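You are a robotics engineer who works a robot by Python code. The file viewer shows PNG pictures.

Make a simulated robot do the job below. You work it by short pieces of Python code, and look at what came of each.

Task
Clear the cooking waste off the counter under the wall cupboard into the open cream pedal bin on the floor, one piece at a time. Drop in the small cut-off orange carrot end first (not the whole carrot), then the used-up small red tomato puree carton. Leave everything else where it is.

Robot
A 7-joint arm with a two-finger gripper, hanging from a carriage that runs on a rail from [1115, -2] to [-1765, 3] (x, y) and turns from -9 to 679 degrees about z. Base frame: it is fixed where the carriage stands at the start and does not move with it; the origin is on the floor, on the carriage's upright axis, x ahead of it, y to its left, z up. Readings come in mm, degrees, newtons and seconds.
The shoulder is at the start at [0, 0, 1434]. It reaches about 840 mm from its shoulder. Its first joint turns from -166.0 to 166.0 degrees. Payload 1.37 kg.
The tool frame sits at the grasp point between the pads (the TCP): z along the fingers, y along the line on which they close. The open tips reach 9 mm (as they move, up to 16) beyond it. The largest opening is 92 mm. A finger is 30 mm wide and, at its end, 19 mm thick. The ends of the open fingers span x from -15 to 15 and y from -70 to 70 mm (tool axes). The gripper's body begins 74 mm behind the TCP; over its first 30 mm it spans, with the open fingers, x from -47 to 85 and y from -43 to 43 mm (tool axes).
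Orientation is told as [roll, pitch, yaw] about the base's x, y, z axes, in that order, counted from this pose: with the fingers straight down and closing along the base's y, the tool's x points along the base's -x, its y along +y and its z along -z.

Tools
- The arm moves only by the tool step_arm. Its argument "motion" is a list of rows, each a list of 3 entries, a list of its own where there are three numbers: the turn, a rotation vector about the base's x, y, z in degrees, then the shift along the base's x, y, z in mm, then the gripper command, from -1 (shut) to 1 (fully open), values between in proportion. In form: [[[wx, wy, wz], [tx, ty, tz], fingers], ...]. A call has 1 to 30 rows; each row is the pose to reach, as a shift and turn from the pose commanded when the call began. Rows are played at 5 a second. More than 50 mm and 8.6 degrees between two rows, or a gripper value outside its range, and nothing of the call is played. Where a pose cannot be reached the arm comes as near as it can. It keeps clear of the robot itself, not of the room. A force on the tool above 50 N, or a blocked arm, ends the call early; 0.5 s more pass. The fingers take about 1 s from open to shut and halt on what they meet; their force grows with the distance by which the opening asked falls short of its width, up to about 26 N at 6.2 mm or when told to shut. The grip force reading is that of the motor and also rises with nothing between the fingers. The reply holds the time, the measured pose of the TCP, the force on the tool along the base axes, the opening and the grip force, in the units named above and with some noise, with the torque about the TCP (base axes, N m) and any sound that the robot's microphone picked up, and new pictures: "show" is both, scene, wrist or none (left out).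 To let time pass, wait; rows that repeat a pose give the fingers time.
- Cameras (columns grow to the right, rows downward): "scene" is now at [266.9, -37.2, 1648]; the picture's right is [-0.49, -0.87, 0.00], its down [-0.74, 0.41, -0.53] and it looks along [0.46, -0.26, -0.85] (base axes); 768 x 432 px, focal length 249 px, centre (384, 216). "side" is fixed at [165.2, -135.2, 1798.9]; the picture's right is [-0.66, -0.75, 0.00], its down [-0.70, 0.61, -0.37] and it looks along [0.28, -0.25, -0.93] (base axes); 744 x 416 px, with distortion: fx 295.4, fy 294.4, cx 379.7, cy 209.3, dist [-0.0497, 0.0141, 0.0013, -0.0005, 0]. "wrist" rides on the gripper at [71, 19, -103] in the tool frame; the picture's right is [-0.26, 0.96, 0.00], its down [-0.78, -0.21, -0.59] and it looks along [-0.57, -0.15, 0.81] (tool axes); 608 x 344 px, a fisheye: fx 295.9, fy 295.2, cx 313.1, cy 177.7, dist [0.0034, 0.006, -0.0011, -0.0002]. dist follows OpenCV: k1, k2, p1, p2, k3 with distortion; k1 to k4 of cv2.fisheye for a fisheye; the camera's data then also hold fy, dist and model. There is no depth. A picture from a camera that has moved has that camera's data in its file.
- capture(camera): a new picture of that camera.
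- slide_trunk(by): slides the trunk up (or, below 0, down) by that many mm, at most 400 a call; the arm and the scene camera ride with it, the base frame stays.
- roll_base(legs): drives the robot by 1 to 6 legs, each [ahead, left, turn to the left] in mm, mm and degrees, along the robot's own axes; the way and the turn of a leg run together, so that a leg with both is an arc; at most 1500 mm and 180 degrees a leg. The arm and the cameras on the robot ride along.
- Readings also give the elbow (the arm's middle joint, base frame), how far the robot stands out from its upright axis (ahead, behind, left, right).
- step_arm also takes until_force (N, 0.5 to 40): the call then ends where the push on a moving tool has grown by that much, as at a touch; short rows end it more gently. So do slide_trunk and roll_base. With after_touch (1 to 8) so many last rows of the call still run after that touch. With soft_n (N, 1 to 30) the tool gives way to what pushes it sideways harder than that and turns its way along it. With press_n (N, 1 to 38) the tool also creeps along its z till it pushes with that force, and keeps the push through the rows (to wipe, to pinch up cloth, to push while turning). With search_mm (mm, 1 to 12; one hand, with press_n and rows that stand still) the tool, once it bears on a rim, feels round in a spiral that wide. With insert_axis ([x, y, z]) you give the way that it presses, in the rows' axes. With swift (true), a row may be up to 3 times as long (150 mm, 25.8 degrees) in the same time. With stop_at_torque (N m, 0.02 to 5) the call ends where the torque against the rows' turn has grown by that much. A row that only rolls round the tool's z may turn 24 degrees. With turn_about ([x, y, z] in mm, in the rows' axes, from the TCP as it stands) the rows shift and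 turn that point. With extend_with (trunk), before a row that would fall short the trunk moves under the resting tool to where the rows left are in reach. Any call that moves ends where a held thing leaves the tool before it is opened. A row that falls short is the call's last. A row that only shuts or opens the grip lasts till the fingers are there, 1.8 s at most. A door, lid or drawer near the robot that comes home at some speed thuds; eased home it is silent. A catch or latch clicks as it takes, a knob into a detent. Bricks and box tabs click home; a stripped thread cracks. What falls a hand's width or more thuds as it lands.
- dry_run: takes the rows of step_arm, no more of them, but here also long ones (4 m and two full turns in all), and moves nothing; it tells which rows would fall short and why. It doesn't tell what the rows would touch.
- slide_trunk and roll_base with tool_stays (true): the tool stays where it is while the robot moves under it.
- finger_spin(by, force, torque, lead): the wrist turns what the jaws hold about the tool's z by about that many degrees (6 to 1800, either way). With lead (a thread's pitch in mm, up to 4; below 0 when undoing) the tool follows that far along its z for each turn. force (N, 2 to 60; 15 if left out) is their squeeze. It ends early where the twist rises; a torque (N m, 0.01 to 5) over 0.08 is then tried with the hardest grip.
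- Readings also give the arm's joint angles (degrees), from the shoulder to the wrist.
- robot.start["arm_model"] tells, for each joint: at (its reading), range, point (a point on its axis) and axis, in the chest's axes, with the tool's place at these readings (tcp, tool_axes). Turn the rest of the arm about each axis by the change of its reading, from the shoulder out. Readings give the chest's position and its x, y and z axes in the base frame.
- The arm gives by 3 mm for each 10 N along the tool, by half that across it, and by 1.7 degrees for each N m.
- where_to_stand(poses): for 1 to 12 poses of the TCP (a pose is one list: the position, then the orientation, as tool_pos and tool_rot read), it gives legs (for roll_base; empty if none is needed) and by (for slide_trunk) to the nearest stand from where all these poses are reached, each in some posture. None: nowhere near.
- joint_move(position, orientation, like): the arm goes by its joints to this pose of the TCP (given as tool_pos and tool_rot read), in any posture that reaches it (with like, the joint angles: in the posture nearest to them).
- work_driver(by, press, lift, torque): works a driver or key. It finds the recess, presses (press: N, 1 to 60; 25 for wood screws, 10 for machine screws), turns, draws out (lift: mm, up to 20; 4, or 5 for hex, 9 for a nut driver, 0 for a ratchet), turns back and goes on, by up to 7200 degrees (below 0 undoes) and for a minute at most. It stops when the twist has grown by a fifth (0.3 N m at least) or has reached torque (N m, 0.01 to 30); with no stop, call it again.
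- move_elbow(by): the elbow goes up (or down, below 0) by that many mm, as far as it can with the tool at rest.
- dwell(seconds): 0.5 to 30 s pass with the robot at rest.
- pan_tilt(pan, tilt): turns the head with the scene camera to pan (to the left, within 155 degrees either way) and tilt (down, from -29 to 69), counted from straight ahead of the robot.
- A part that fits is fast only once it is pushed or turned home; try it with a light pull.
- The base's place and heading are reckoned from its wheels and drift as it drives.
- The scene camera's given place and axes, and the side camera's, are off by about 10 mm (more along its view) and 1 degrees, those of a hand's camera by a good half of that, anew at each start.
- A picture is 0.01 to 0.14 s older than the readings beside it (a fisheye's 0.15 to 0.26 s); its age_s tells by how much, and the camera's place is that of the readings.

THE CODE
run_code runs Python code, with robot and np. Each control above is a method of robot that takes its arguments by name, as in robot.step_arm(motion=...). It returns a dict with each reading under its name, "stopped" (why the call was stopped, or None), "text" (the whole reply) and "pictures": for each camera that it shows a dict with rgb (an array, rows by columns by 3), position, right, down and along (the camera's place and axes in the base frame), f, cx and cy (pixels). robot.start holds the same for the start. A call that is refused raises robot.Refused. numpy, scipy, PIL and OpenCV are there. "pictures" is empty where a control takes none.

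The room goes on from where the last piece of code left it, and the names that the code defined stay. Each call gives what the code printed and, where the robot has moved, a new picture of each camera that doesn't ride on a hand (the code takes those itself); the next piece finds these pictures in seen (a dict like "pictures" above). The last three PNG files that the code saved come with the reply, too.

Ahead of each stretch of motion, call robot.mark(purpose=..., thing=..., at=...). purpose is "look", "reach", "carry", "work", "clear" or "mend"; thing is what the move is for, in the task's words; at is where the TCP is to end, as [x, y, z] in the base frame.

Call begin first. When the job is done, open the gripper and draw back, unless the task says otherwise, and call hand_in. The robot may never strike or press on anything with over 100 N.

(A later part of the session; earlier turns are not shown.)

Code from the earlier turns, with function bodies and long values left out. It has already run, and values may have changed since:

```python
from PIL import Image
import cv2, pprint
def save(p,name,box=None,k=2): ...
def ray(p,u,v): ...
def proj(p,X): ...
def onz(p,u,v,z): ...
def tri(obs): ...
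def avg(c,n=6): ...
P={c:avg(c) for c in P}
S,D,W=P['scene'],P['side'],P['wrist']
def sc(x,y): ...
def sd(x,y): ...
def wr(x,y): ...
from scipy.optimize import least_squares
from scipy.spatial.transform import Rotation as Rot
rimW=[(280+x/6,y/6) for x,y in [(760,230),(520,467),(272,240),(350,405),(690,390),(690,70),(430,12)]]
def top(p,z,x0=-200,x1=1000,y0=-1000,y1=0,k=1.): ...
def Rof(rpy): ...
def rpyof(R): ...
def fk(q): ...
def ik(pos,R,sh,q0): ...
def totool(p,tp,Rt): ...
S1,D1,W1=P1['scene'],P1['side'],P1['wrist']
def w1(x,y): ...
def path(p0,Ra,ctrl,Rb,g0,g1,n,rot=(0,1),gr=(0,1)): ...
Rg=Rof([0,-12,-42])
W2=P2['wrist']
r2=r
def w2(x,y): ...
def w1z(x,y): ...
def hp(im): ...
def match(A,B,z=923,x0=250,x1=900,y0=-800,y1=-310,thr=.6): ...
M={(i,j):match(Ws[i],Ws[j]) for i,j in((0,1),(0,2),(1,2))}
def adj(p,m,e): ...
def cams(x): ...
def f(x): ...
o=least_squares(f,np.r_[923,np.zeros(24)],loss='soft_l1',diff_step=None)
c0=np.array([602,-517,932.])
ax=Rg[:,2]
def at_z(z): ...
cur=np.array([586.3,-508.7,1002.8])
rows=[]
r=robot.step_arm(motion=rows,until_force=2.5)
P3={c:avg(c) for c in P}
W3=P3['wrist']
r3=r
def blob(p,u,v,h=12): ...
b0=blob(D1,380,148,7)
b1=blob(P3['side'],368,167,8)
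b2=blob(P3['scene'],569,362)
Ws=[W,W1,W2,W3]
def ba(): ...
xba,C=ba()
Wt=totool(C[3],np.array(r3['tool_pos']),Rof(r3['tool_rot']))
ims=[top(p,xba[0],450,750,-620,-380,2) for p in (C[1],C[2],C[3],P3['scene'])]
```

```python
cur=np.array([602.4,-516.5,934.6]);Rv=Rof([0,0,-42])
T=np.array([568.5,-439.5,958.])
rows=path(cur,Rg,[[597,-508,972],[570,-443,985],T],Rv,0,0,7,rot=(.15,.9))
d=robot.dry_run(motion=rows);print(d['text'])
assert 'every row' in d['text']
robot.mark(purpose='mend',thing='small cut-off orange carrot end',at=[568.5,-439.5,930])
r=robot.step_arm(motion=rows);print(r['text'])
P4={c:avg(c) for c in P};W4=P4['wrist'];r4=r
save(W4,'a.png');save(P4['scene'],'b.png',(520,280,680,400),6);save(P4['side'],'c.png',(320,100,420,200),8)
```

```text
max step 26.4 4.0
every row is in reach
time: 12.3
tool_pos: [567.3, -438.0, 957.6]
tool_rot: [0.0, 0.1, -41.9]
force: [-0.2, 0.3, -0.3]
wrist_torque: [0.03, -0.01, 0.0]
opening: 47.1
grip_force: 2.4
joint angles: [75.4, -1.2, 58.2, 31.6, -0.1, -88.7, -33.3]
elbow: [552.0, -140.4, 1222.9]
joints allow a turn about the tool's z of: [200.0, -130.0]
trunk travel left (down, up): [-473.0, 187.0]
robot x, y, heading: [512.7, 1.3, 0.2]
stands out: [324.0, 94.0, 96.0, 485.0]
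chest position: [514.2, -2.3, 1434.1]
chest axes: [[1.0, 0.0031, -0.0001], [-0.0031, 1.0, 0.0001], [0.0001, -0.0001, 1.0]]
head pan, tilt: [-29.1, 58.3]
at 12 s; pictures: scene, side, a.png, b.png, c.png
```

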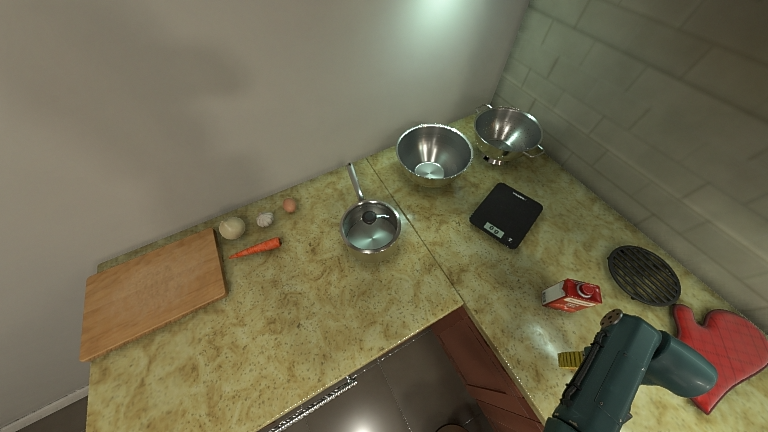

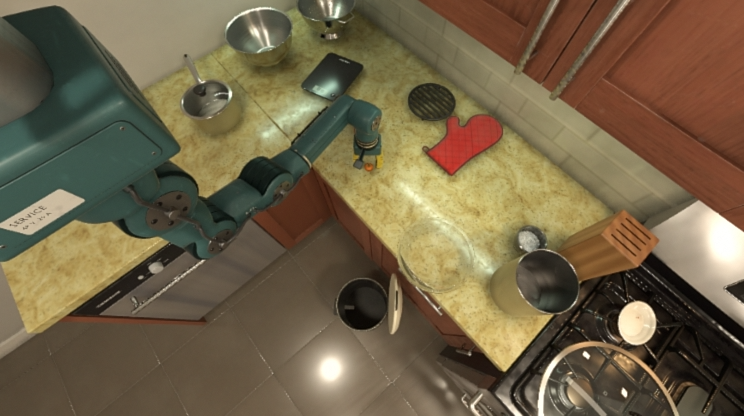

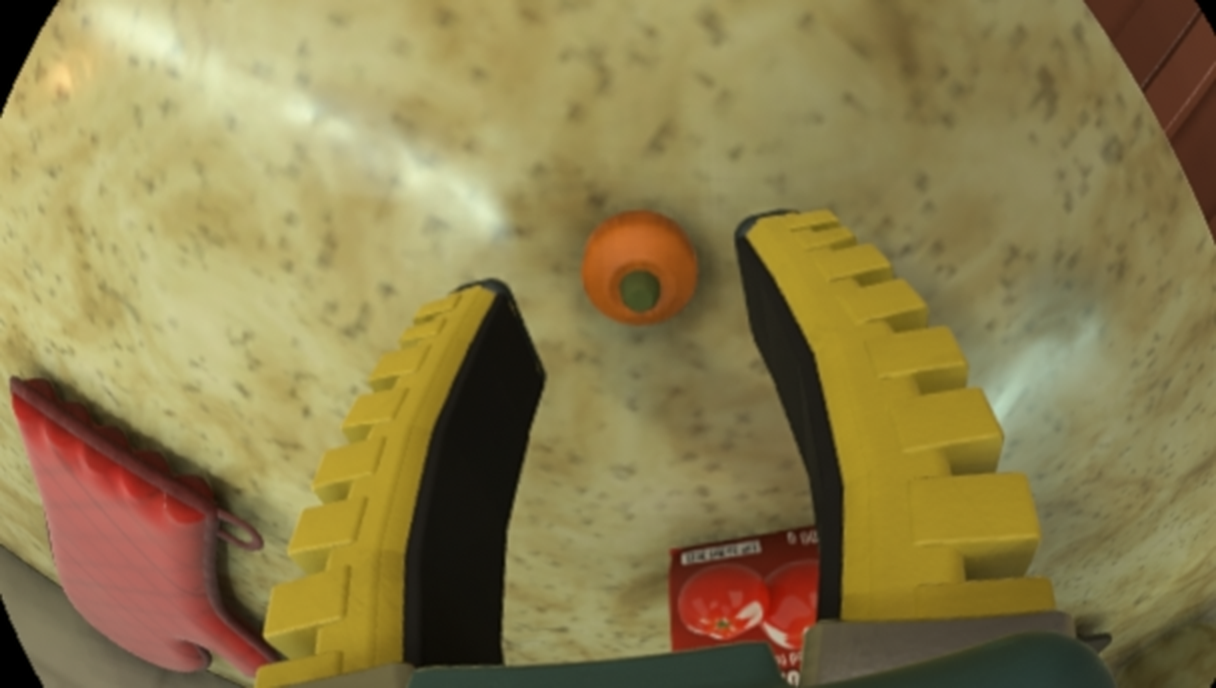

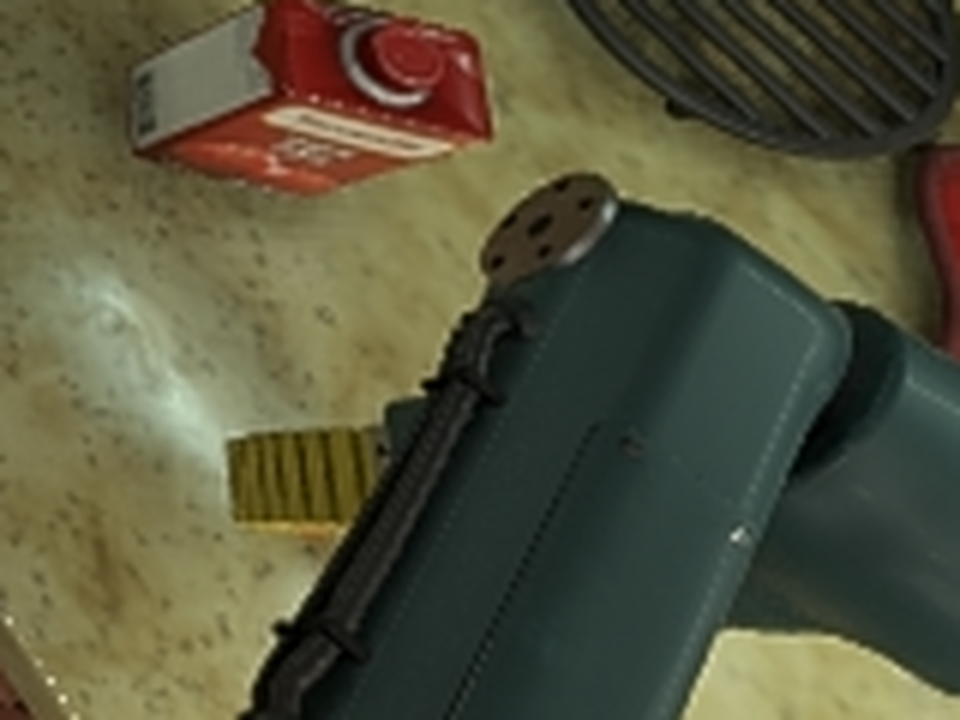

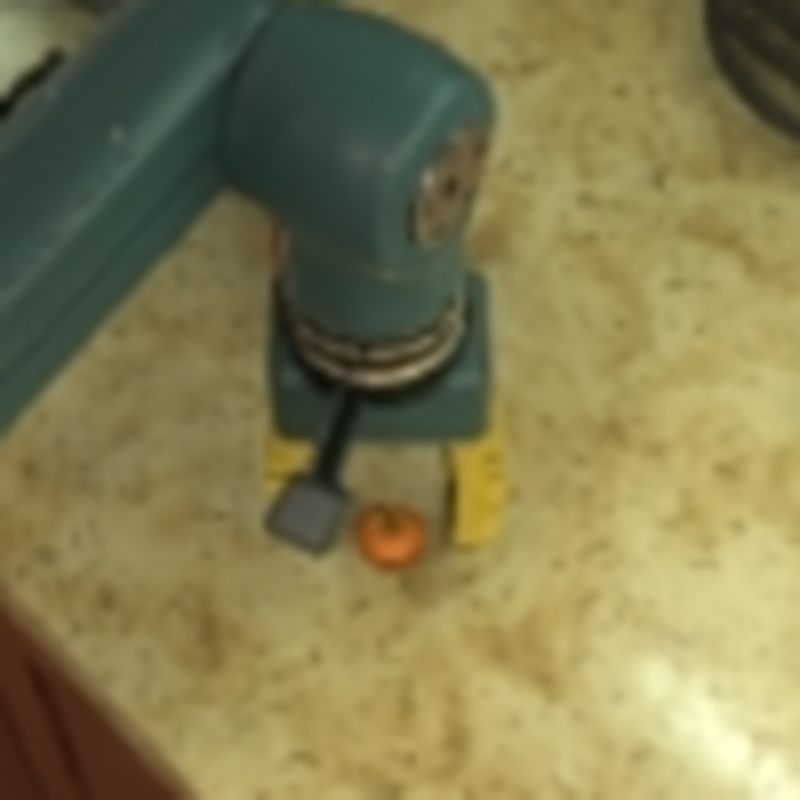

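```python
Ws=[W,W1,W2,W3,W4]
for k in((1,4),(2,4),(3,4)): M[k]=match(Ws[k[0]],Ws[k[1]],z=928);print(k,len(M[k]))
xba,C=ba()
Rt=Rof(r4['tool_rot']);tp=np.array(r4['tool_pos'])
for cam,nm in((C[4],'adj'),(W4,'raw')):
    z0=xba[0]+cam['position'][2]-C[4]['position'][2]
    a=onz(cam,320,133.7,z0+6.6);b=onz(cam,319.7,146,z0+19)
    print(nm,totool(cam,tp,Rt)['position'],a,b,Rt.T@(a-tp),Rt.T@(b-tp))
Wt=totool(C[4],tp,Rt)
for (u,v),x in [((508,283),13),((546,376),-13),((736,235),13)]:
    oo,d=ray(Wt,u/2,v/2);q=oo+d*(x-oo[0])/d[0];print(q,tp+Rt@q)
```

```text
(1, 4) 30
(2, 4) 31
(3, 4) 4
[925.9  -1.4   8.4   3.5   0.4  -0.1  -0.5  -0.3   0.3   0.3   0.1   0.1
   0.1   0.1   0.   -1.1  -0.    0.2  -0.    0.3  -0.6   0.5  -0.    0.1
   0.1  -0.2   1.1  -0.5  -0.1  -0.1  -0.1  -0.2  -0.2   0.9  -0.1  -0.1
  -0. ] [4.  1.7 2.5 3.3 0.1 0.2 0.2] 0.6144924956762864
adj [  63.5   14.8 -106.7] [ 569.1 -440.2  932.5] [ 568.9 -440.4  944.9] [-2.9 -0.4 25.1] [-2.8 -0.7 12.7]
raw [  71.6   18.8 -103.7] [ 566.5 -432.2  929.5] [ 566.3 -432.4  941.9] [ 4.4  3.8 28.2] [ 4.5  3.5 15.8]
[ 13.  -25.2   0.9] [ 540.8 -448.1  956.7]
[-13.  -25.9   1.7] [ 559.7 -465.9  955.9]
[13.  22.6 -1.7] [ 572.7 -412.5  959.3]
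at 12 s; pictures: none, as the robot has not moved
```

```python
zs=[-5,-10,-15,-19,-22]+list(np.arange(-23.5,-37,-1.5))
rows=[[[0,0,0],[0.4,-0.6,float(z)],0.0] for z in zs]
robot.mark(purpose='reach',thing='small cut-off orange carrot end',at=[568,-439,930])
r=robot.step_arm(motion=rows,until_force=2.5);print(r['text'])
P5={c:avg(c,3) for c in P};r5=r
save(P5['wrist'],'a.png')
```

```text
time: 14.9
tool_pos: [567.1, -441.0, 931.1]
tool_rot: [0.0, 0.1, -41.9]
force: [-0.2, 0.2, 0.1]
wrist_torque: [0.03, -0.03, -0.02]
opening: 47.1
grip_force: 2.3
joint angles: [75.3, 1.7, 53.4, 29.2, 0.0, -84.3, -33.3]
elbow: [554.4, -148.6, 1217.1]
joints allow a turn about the tool's z of: [200.0, -130.0]
trunk travel left (down, up): [-473.0, 187.0]
robot x, y, heading: [512.7, 1.3, 0.2]
stands out: [324.0, 94.0, 96.0, 487.0]
chest position: [514.2, -2.4, 1434.1]
chest axes: [[1.0, 0.0031, 0.0], [-0.0031, 1.0, 0.0], [0.0, 0.0, 1.0]]
head pan, tilt: [-29.1, 58.3]
stopped in row 11: the force on the tool changed by as much as was asked; the commanded pose now lies on the row's line, as far along as the tool got
at 15 s; pictures: scene, side, a.png
```

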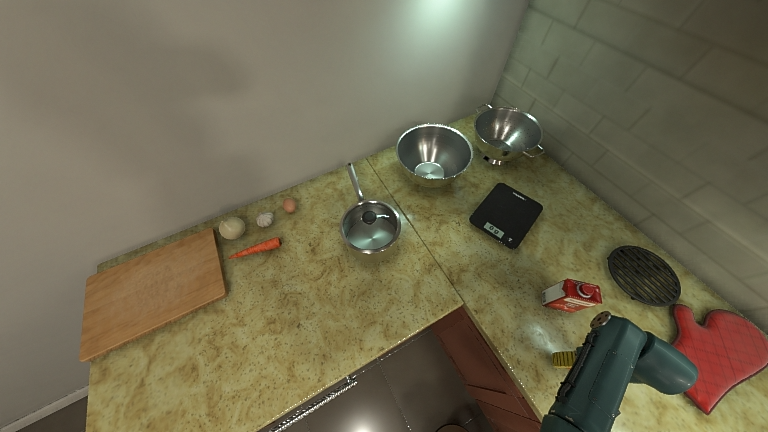

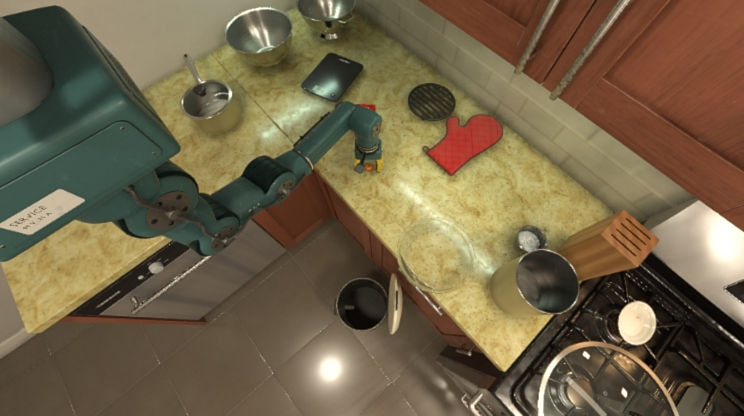

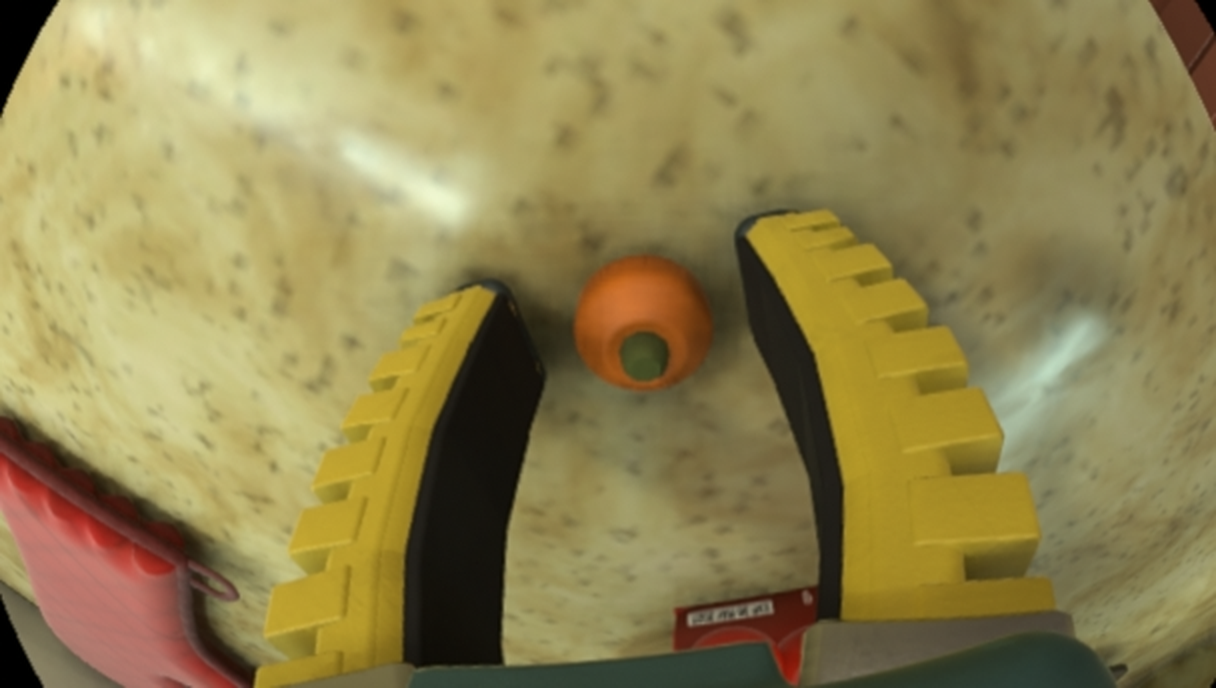

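```python
r=robot.step_arm(motion=[[[0,0,0],[0,0,1],-0.25],[[0,0,0],[0,0,1],-0.6]]);print(r['text'])
P6={c:avg(c,3) for c in P};r6=r
save(P6['wrist'],'a.png')
```

```text
time: 15.5
tool_pos: [567.7, -439.1, 932.7]
tool_rot: [0.0, 0.0, -41.9]
force: [-0.4, 0.2, 1.4]
wrist_torque: [0.0, -0.06, -0.02]
opening: 22.9
grip_force: 11.7
joint angles: [75.3, 1.0, 54.0, 29.6, -0.1, -84.6, -33.3]
elbow: [555.5, -145.3, 1216.9]
joints allow a turn about the tool's z of: [200.0, -130.0]
trunk travel left (down, up): [-473.0, 187.0]
robot x, y, heading: [512.7, 1.3, 0.2]
stands out: [324.0, 94.0, 96.0, 485.0]
chest position: [514.2, -2.4, 1434.1]
chest axes: [[1.0, 0.0031, 0.0], [-0.0031, 1.0, 0.0], [0.0, 0.0, 1.0]]
head pan, tilt: [-29.1, 58.3]
at 16 s; pictures: scene, side, a.png
```

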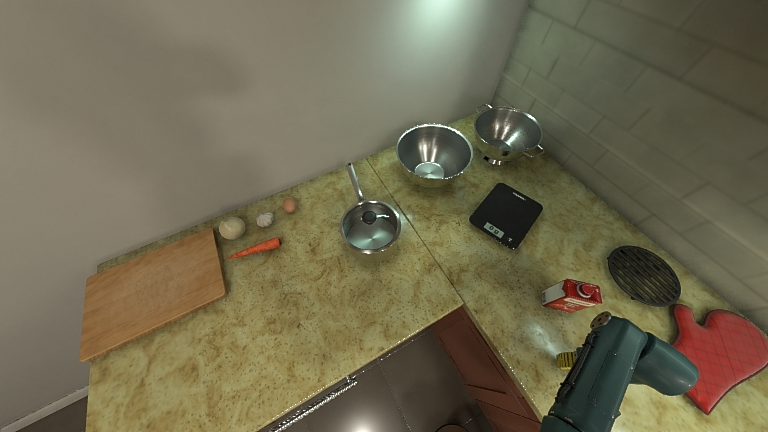

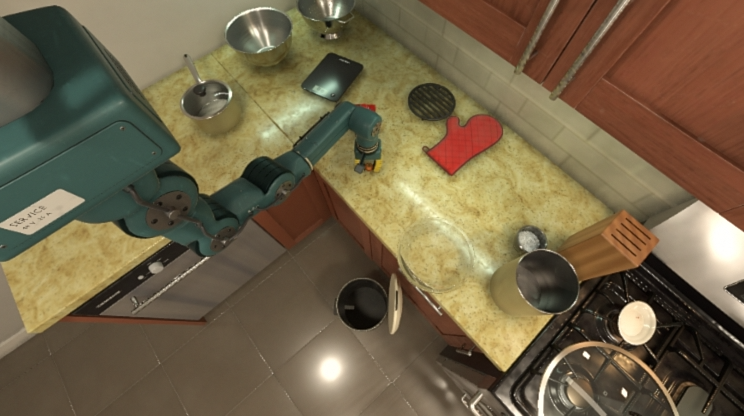

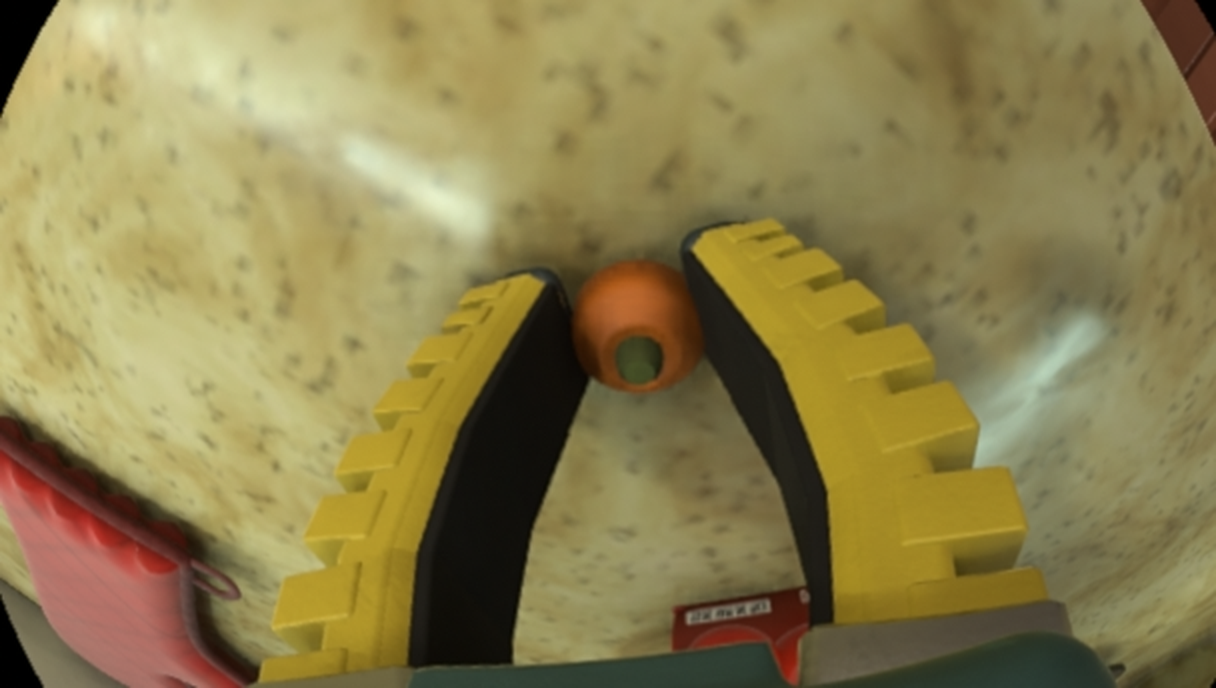

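```python
cur=np.array([567.6,-439.3,932.4]);T=np.array([556,-415,985.]);Rn=Rof([0,0,-46])
rows=path(cur,Rv,[[567.6,-439.3,975],T],Rn,-0.6,-0.6,5,rot=(.3,1))
robot.mark(purpose='carry',thing='small cut-off orange carrot end',at=[300,-138,420])
r=robot.step_arm(motion=rows);print(r['text']);cur=T;Rc=Rn
P7={c:avg(c,3) for c in P};r7=r
save(P7['wrist'],'a.png');save(P7['side'],'b.png',(310,240,430,350),8)
```

```text
max step 24.1 2.2
time: 17.0
tool_pos: [556.3, -415.2, 984.1]
tool_rot: [-0.3, 0.1, -45.9]
force: [-0.9, 0.2, 0.3]
wrist_torque: [-0.01, 0.02, 0.03]
opening: 22.2
grip_force: 12.3
joint angles: [75.9, -11.1, 66.3, 39.0, -0.3, -94.1, -29.8]
elbow: [541.1, -117.0, 1221.3]
joints allow a turn about the tool's z of: [200.0, -140.0]
trunk travel left (down, up): [-473.0, 187.0]
robot x, y, heading: [512.7, 1.3, 0.2]
stands out: [324.0, 94.0, 107.0, 460.0]
chest position: [514.2, -2.3, 1434.1]
chest axes: [[1.0, 0.0031, 0.0], [-0.0031, 1.0, 0.0001], [0.0, -0.0001, 1.0]]
head pan, tilt: [-29.1, 58.3]
at 17 s; pictures: scene, side, a.png, b.png
```

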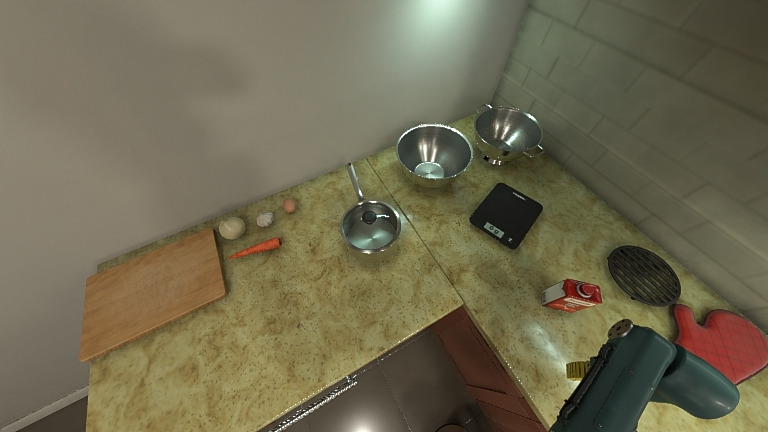

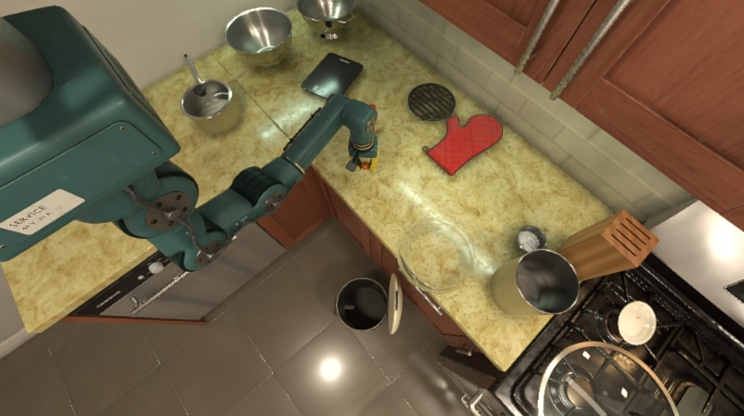

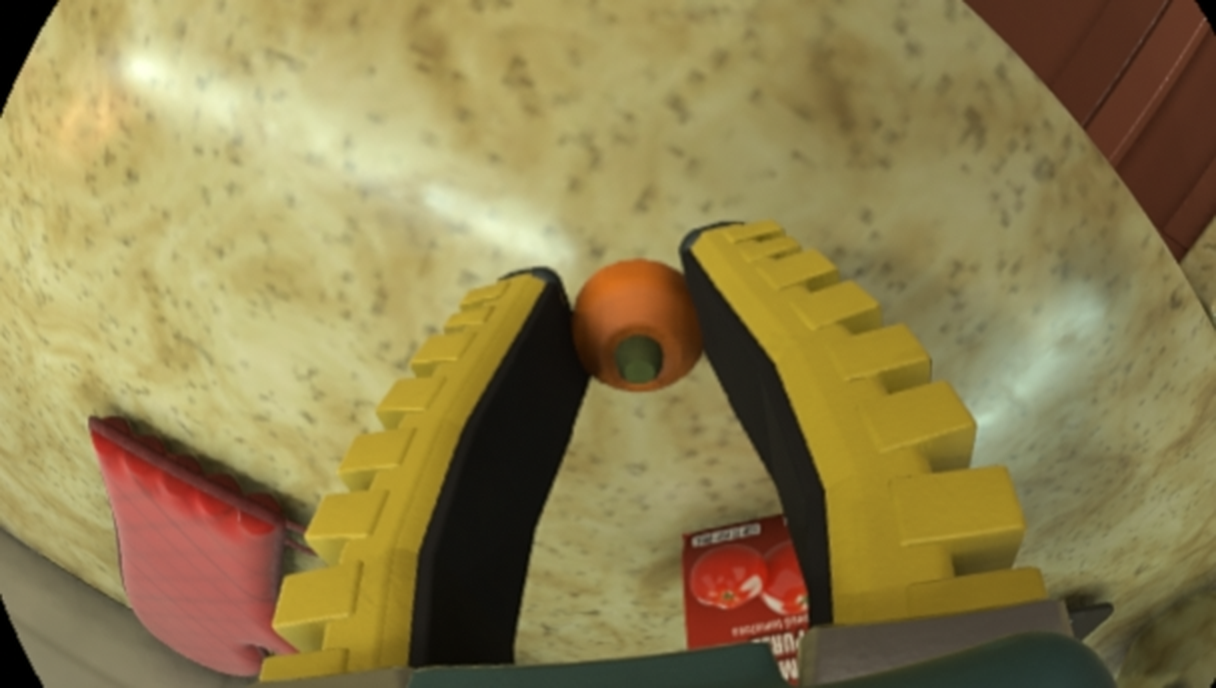

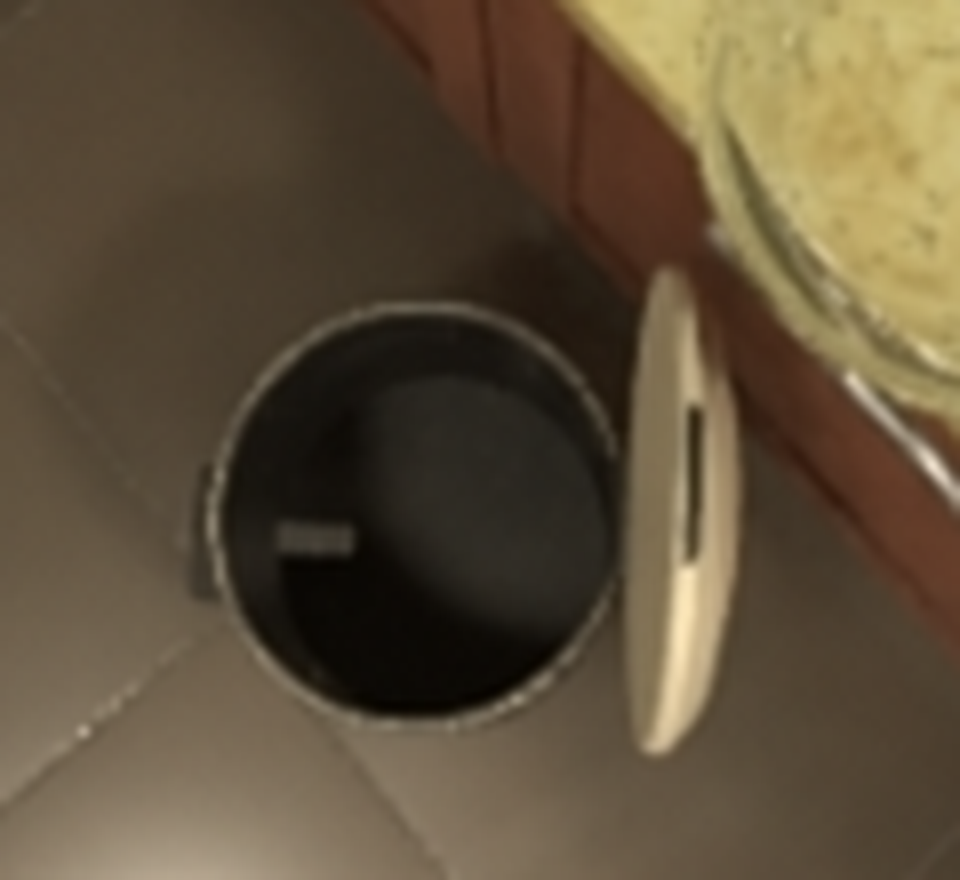

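```python
Rb=Rof([0,0,-132]);T=np.array([300,-139,700.])
rows=path(cur,Rc,[[470,-250,1040],[310,-120,1040],[300,-139,880],T],Rb,-0.6,-0.6,18,rot=(0,.8))
for x in rows: print(cur+x[1],end=' ')
d=robot.dry_run(motion=rows);print(d['text']);assert 'every row' in d['text']
robot.mark(purpose='carry',thing='small cut-off orange carrot end',at=[300,-139,410])
r=robot.step_arm(motion=rows);print(r['text']);cur=T;Rc=Rb
P8={c:avg(c,3) for c in P};r8=r
save(P8['wrist'],'a.png');save(P8['side'],'b.png',(260,180,480,380),4)
```

```text
max step 41.0 7.2
[ 552.9 -409.2  986.9] [ 543.3 -391.9  992.3] [ 526.  -363.6 1000.3] [ 503.3 -330.3 1007.8] [ 478.7 -297.9 1012.5] [ 452.5 -266.4 1013.7] [ 425.  -236.3 1010.2] [ 397.  -208.1 1000.4] [ 369.8 -183.3  982.4] [ 346.  -163.9  955.6] [ 327.7 -150.8  921.4] [ 315.2 -143.3  883.2] [ 307.4 -139.7  843.1] [ 303.  -138.5  802.4] [ 300.8 -138.6  761.5] [ 300.1 -138.9  727.3] [ 300.  -139.   706.8] [ 300. -139.  700.] every row is in reach
time: 21.1
tool_pos: [300.6, -138.6, 700.1]
tool_rot: [0.1, 0.1, -131.8]
force: [0.2, -0.3, -0.3]
wrist_torque: [-0.03, 0.0, -0.02]
opening: 22.2
grip_force: 12.2
joint angles: [133.8, -10.3, 29.4, 28.4, 0.2, -47.6, -1.8]
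elbow: [476.4, -38.9, 1145.0]
joints allow a turn about the tool's z of: [170.0, -170.0]
trunk travel left (down, up): [-473.0, 187.0]
robot x, y, heading: [512.7, 1.3, 0.2]
stands out: [324.0, 262.0, 99.0, 234.0]
chest position: [514.3, -2.4, 1434.1]
chest axes: [[1.0, 0.0031, 0.0001], [-0.0031, 1.0, 0.0], [-0.0001, 0.0, 1.0]]
head pan, tilt: [-29.1, 58.3]
at 21 s; pictures: scene, side, a.png, b.png
```

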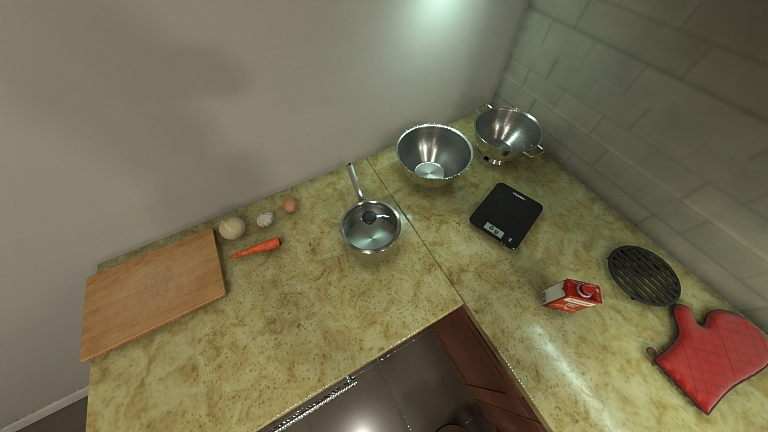

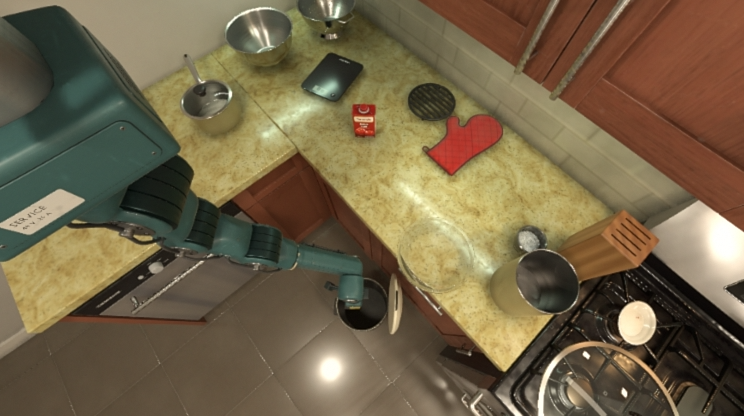

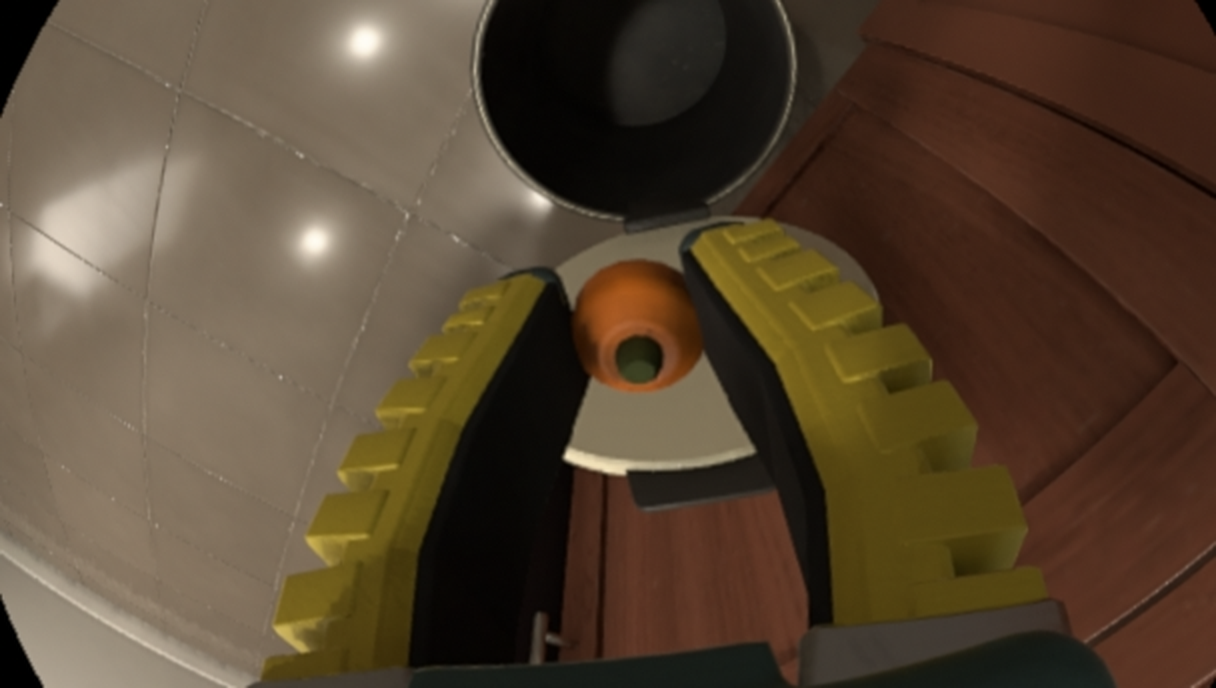

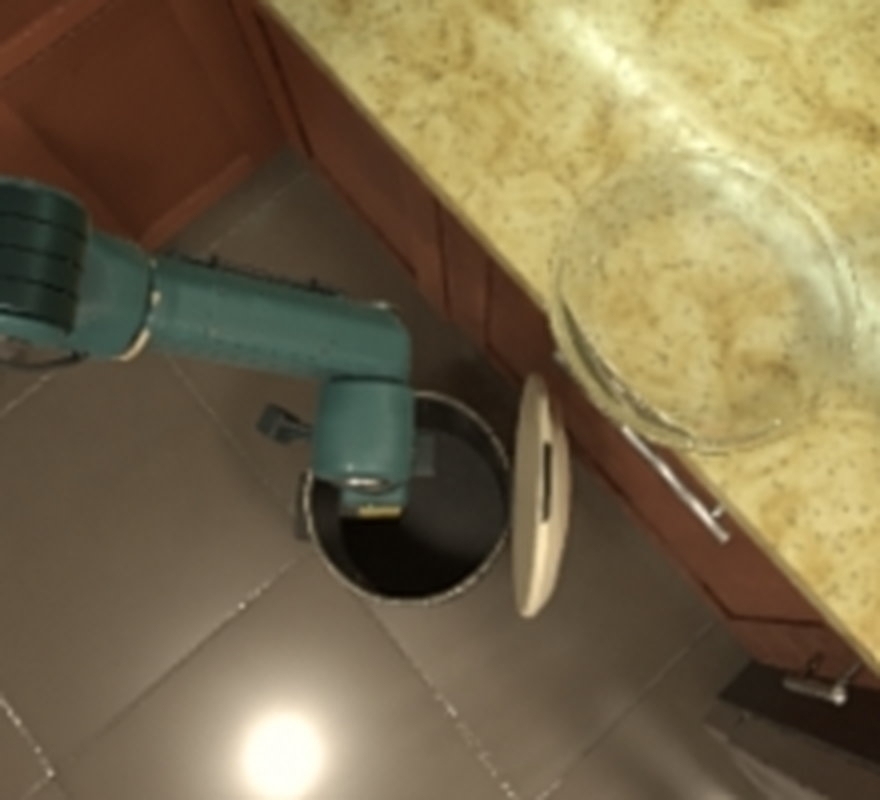

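```python
mo=xba[1:7].copy();mo[:3]=[-1.2,4,7]
W8=adj(P8['wrist'],mo,np.zeros(6));W0=adj(W,mo,np.zeros(6))
rim8=[(x/2,y/2) for x,y in [(475,65),(491,3),(495,145),(545,194),(610,217),(740,181),(780,130),(796,65),(781,3)]]
rimD=[(310+x/8,240+y/8) for x,y in [(420,306),(216,515),(420,722),(270,372),(560,355),(275,665),(560,665)]]
def f(q):
    r=[]
    for p,L in((W8,rim8),(W0,rimW),(D,rimD)):
        for u,v in L: r.append(np.linalg.norm(onz(p,u,v,q[2])[:2]-q[:2])-q[3])
    return r
o=least_squares(f,[290,-150,400,110]);print(o.x,np.array(o.fun))
print('lid tab',tri([(W8,319,255),(D,310+692/8,240+563/8),(W0,280+332/6,7)]))
```

```text
[ 298.7 -142.7  342.5  120.8] [ 1.7  2.3  1.7 -0.5 -2.1 -1.1  0.5  3.5  4.5  0.2  0.1 -0.3  0.3 -2.3
 -1.7 -1.6 -4.2 -1.5 -0.2 -1.8  0.3 -0.   2. ]
lid tab (array([ 168.7, -223.8,  617.2]), [np.float64(3.6473157231366105), np.float64(2.643666248751326), np.float64(1.168725330132783)])
at 21 s; pictures: none, as the robot has not moved
```

```python
robot.mark(purpose='carry',thing='small cut-off orange carrot end',at=[300,-139,365])
r=robot.slide_trunk(by=-335);print(r['text'])
P9={c:avg(c,3) for c in P};r9=r
save(P9['wrist'],'a.png');save(P9['side'],'b.png',(290,230,440,360),6)
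```

```text
time: 25.6
tool_pos: [299.3, -139.7, 365.7]
tool_rot: [0.1, 0.1, -131.8]
force: [-0.1, -0.8, 0.9]
wrist_torque: [0.02, 0.02, 0.0]
opening: 22.2
grip_force: 12.1
joint angles: [133.7, -9.7, 27.9, 29.6, 0.2, -47.9, -1.7]
elbow: [474.5, -42.0, 812.3]
trunk travel left (down, up): [-138.0, 522.0]
robot x, y, heading: [512.7, 1.3, 0.2]
stands out: [324.0, 262.0, 97.0, 234.0]
chest position: [514.5, -1.0, 1100.5]
chest axes: [[1.0, 0.0031, 0.0], [-0.0031, 1.0, 0.0], [0.0, 0.0, 1.0]]
head pan, tilt: [-29.1, 58.3]
at 26 s; pictures: scene, side, a.png, b.png
```

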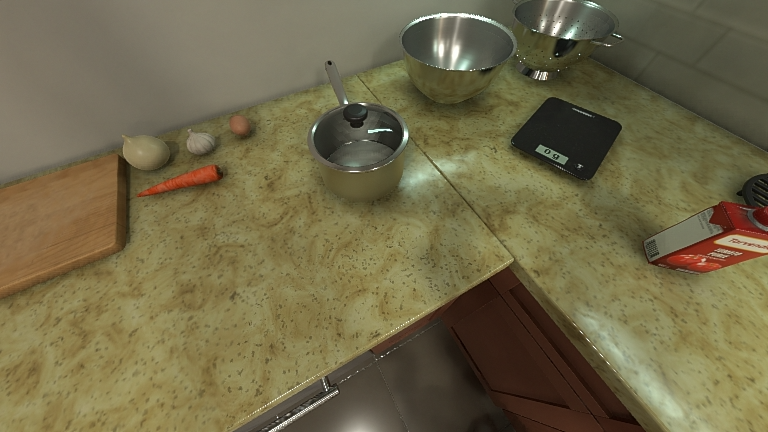

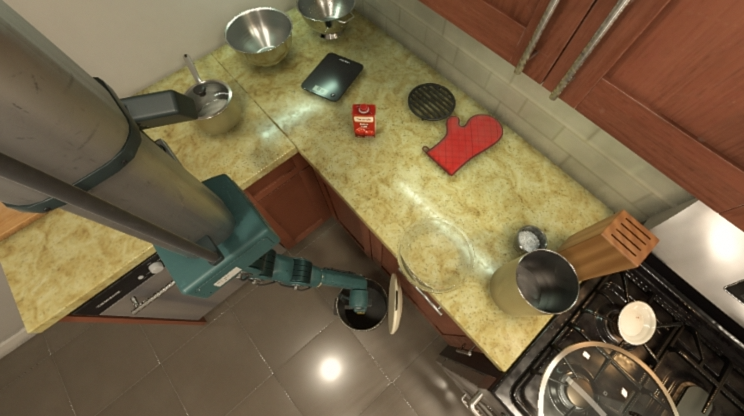

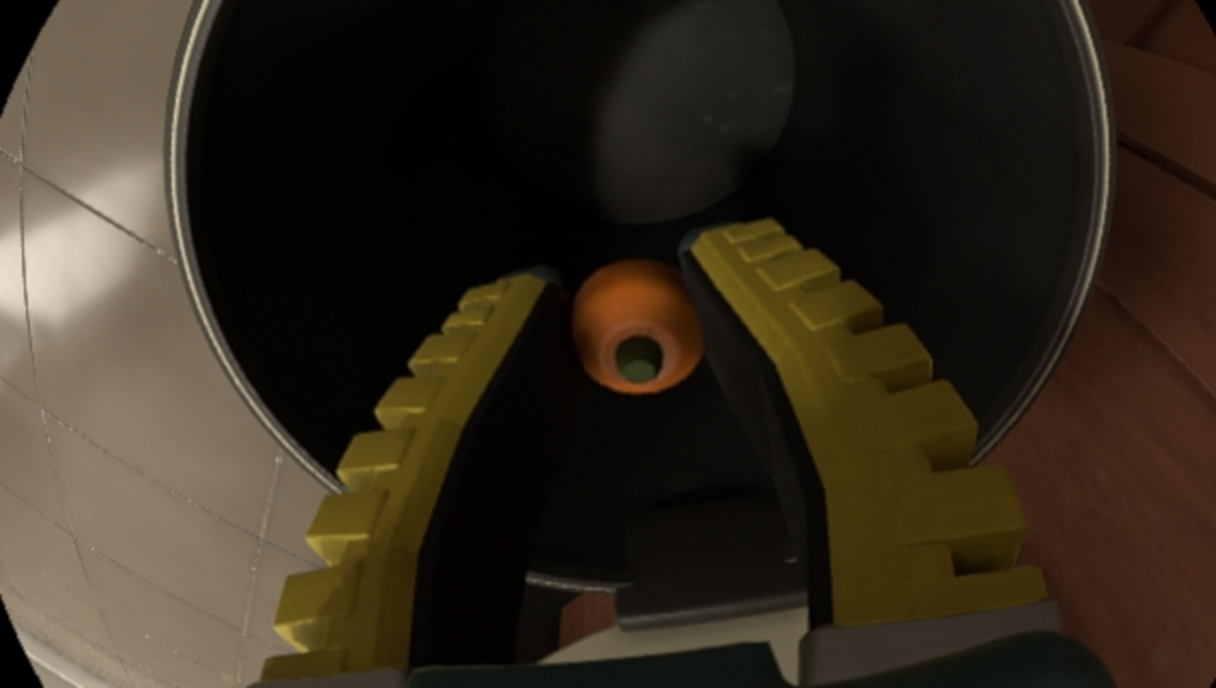

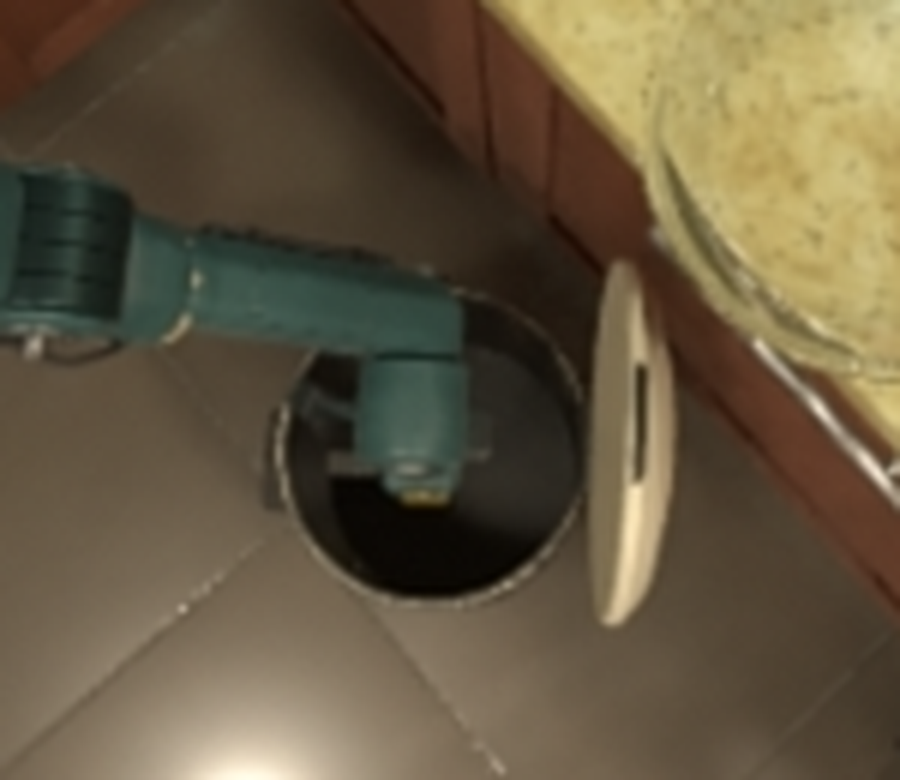

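```python
robot.mark(purpose='clear',thing='small cut-off orange carrot end',at=[300,-139,365])
r=robot.step_arm(motion=[[[0,0,0],[0,0,0],0.65]]);print(r['text'])
P10={c:avg(c,3) for c in P}
save(P10['wrist'],'a.png');save(P10['side'],'b.png',(290,230,440,360),6)
```

```text
time: 26.3
tool_pos: [299.6, -139.3, 365.6]
tool_rot: [0.1, 0.1, -131.8]
force: [0.7, -0.1, -0.7]
mean force: [-0.24, -0.09, -0.06]
wrist_torque: [-0.03, 0.0, -0.01]
opening: 76.8
grip_force: 0.9
joint angles: [133.7, -9.4, 27.6, 29.4, 0.2, -47.7, -1.7]
elbow: [473.0, -44.1, 809.8]
joints allow a turn about the tool's z of: [170.0, -170.0]
trunk travel left (down, up): [-138.0, 522.0]
robot x, y, heading: [512.7, 1.3, 0.2]
stands out: [324.0, 268.0, 97.0, 234.0]
chest position: [514.5, -1.0, 1100.5]
chest axes: [[1.0, 0.0031, 0.0], [-0.0031, 1.0, 0.0], [0.0, 0.0, 1.0]]
head pan, tilt: [-29.1, 58.3]
heard: thud
at 26 s; pictures: scene, side, a.png, b.png
```

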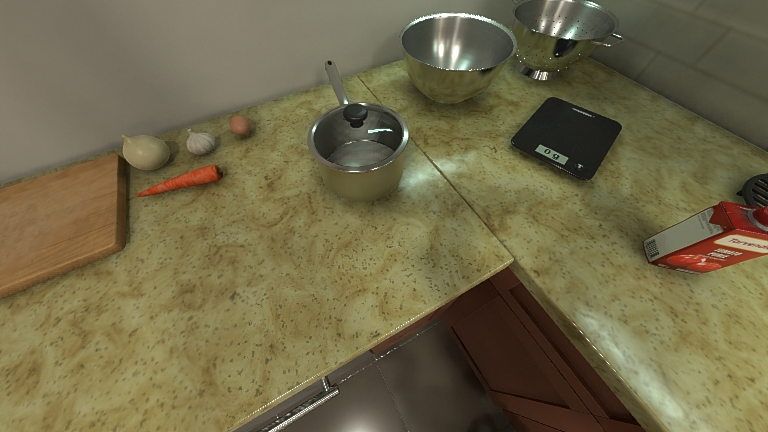

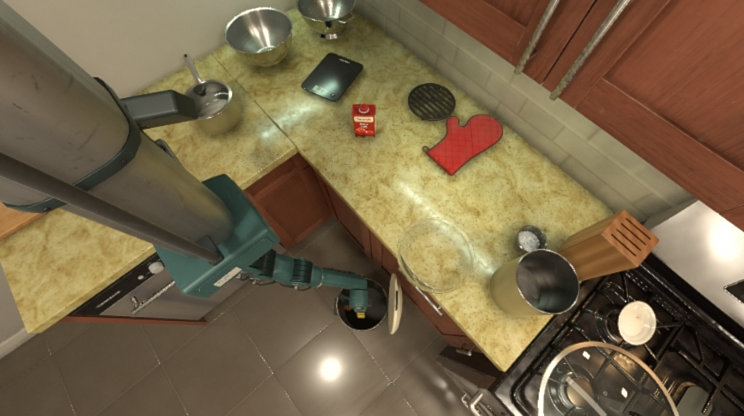

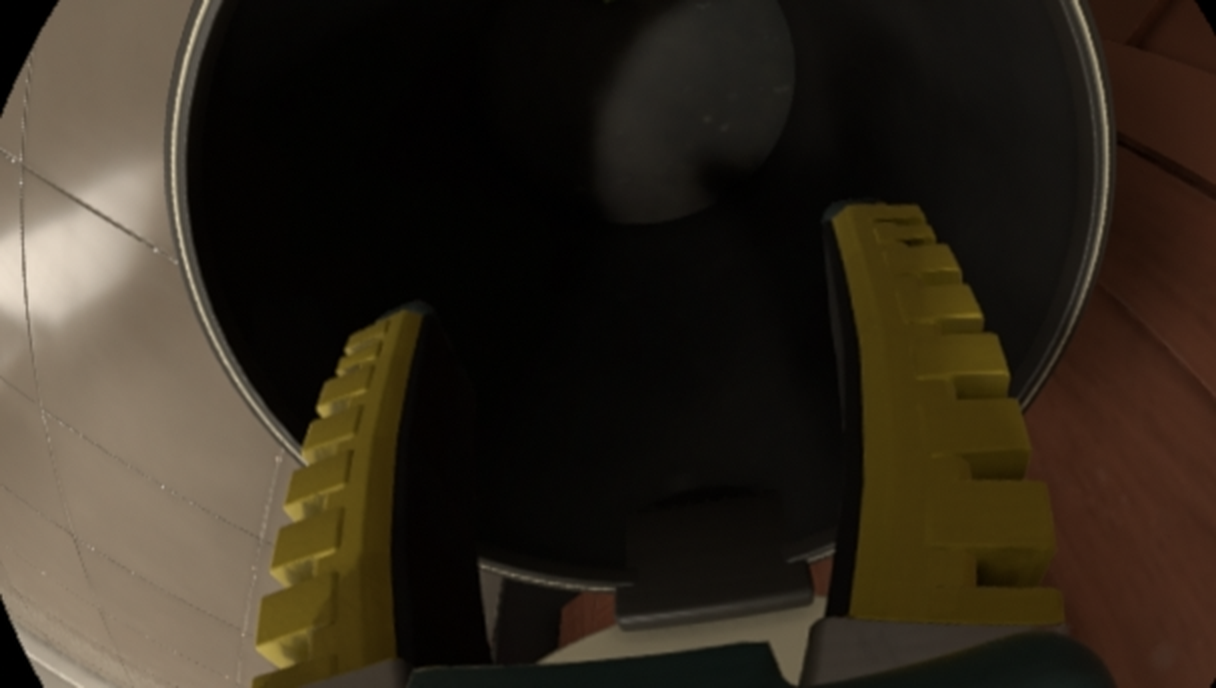

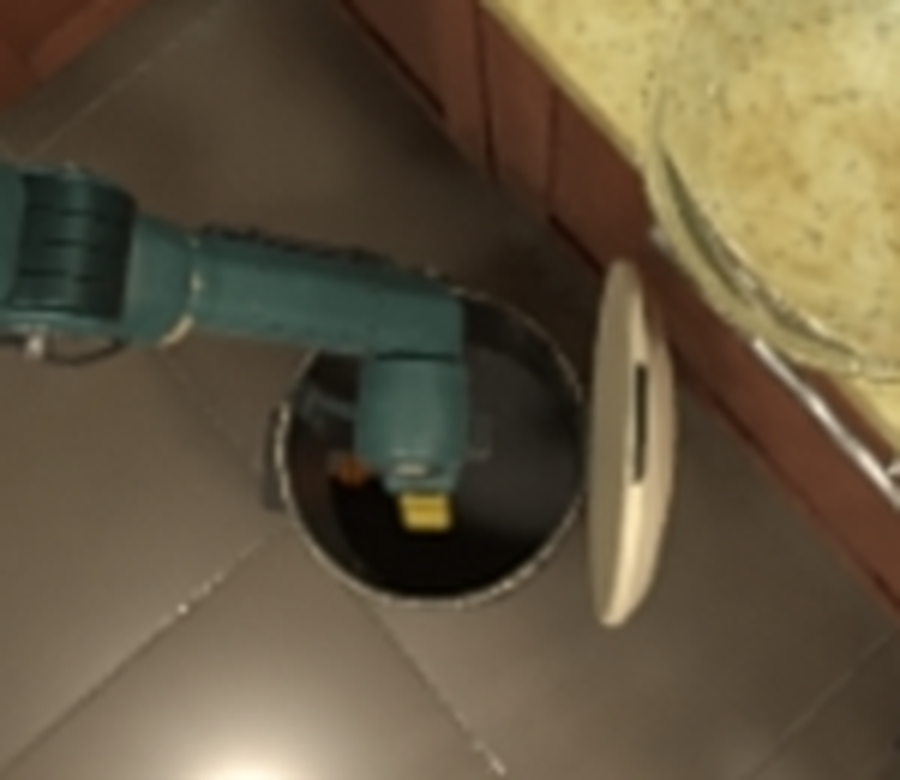

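```python
robot.mark(purpose='reach',thing='used-up small red tomato puree carton',at=[688,-524,1008])
r=robot.slide_trunk(by=335);print(r['text'])
P11={c:avg(c,3) for c in P}
cur=np.array(r['tool_pos']);T=np.array([688,-524,1085.])
rows=path(cur,Rb,[[310,-135,930],[380,-150,1110],[600,-400,1120],T],Rb,0.65,0.65,19)
for x in rows: print(cur+x[1],end=' ')
d=robot.dry_run(motion=rows);print(d['text'])
save(P11['side'],'a.png',(335,90,415,170),10);save(P11['wrist'],'b.png')
```

```text
time: 30.7
tool_pos: [301.0, -139.8, 699.0]
tool_rot: [0.1, 0.1, -131.8]
force: [0.3, 0.4, -0.2]
wrist_torque: [0.0, -0.01, 0.0]
opening: 76.8
grip_force: 1.4
joint angles: [133.7, -10.5, 30.6, 27.2, 0.2, -47.4, -1.8]
elbow: [474.2, -42.9, 1144.7]
trunk travel left (down, up): [-473.0, 187.0]
robot x, y, heading: [512.7, 1.3, 0.2]
stands out: [324.0, 268.0, 99.0, 234.0]
chest position: [513.4, -0.7, 1433.8]
chest axes: [[1.0, 0.0031, 0.0], [-0.0031, 1.0, -0.0001], [0.0, 0.0001, 1.0]]
head pan, tilt: [-29.1, 58.3]
max step 49.8 0.0
[ 301.4 -139.6  707.3] [ 302.8 -139.3  732.1] [ 306.7 -139.5  773.4] [ 314.3 -141.7  822.6] [ 325.8 -147.1  870.7] [ 341.9 -156.8  916.7] [ 362.8 -171.8  959.3] [ 388.3 -192.3  996.7] [ 417.3 -218.  1027.9] [ 448.7 -247.7 1052.5] [ 481.3 -280.4 1071.1] [ 514.3 -315.1 1084.4] [ 547.4 -351.3 1093.1] [ 580.1 -388.5 1097.7] [ 612.2 -426.5 1098.7] [ 643.5 -465.1 1096.2] [ 668.7 -497.7 1091.2] [ 683.3 -517.4 1086.8] [ 688. -524. 1085.] every row is in reach
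at 31 s; pictures: scene, side, a.png, b.png
```

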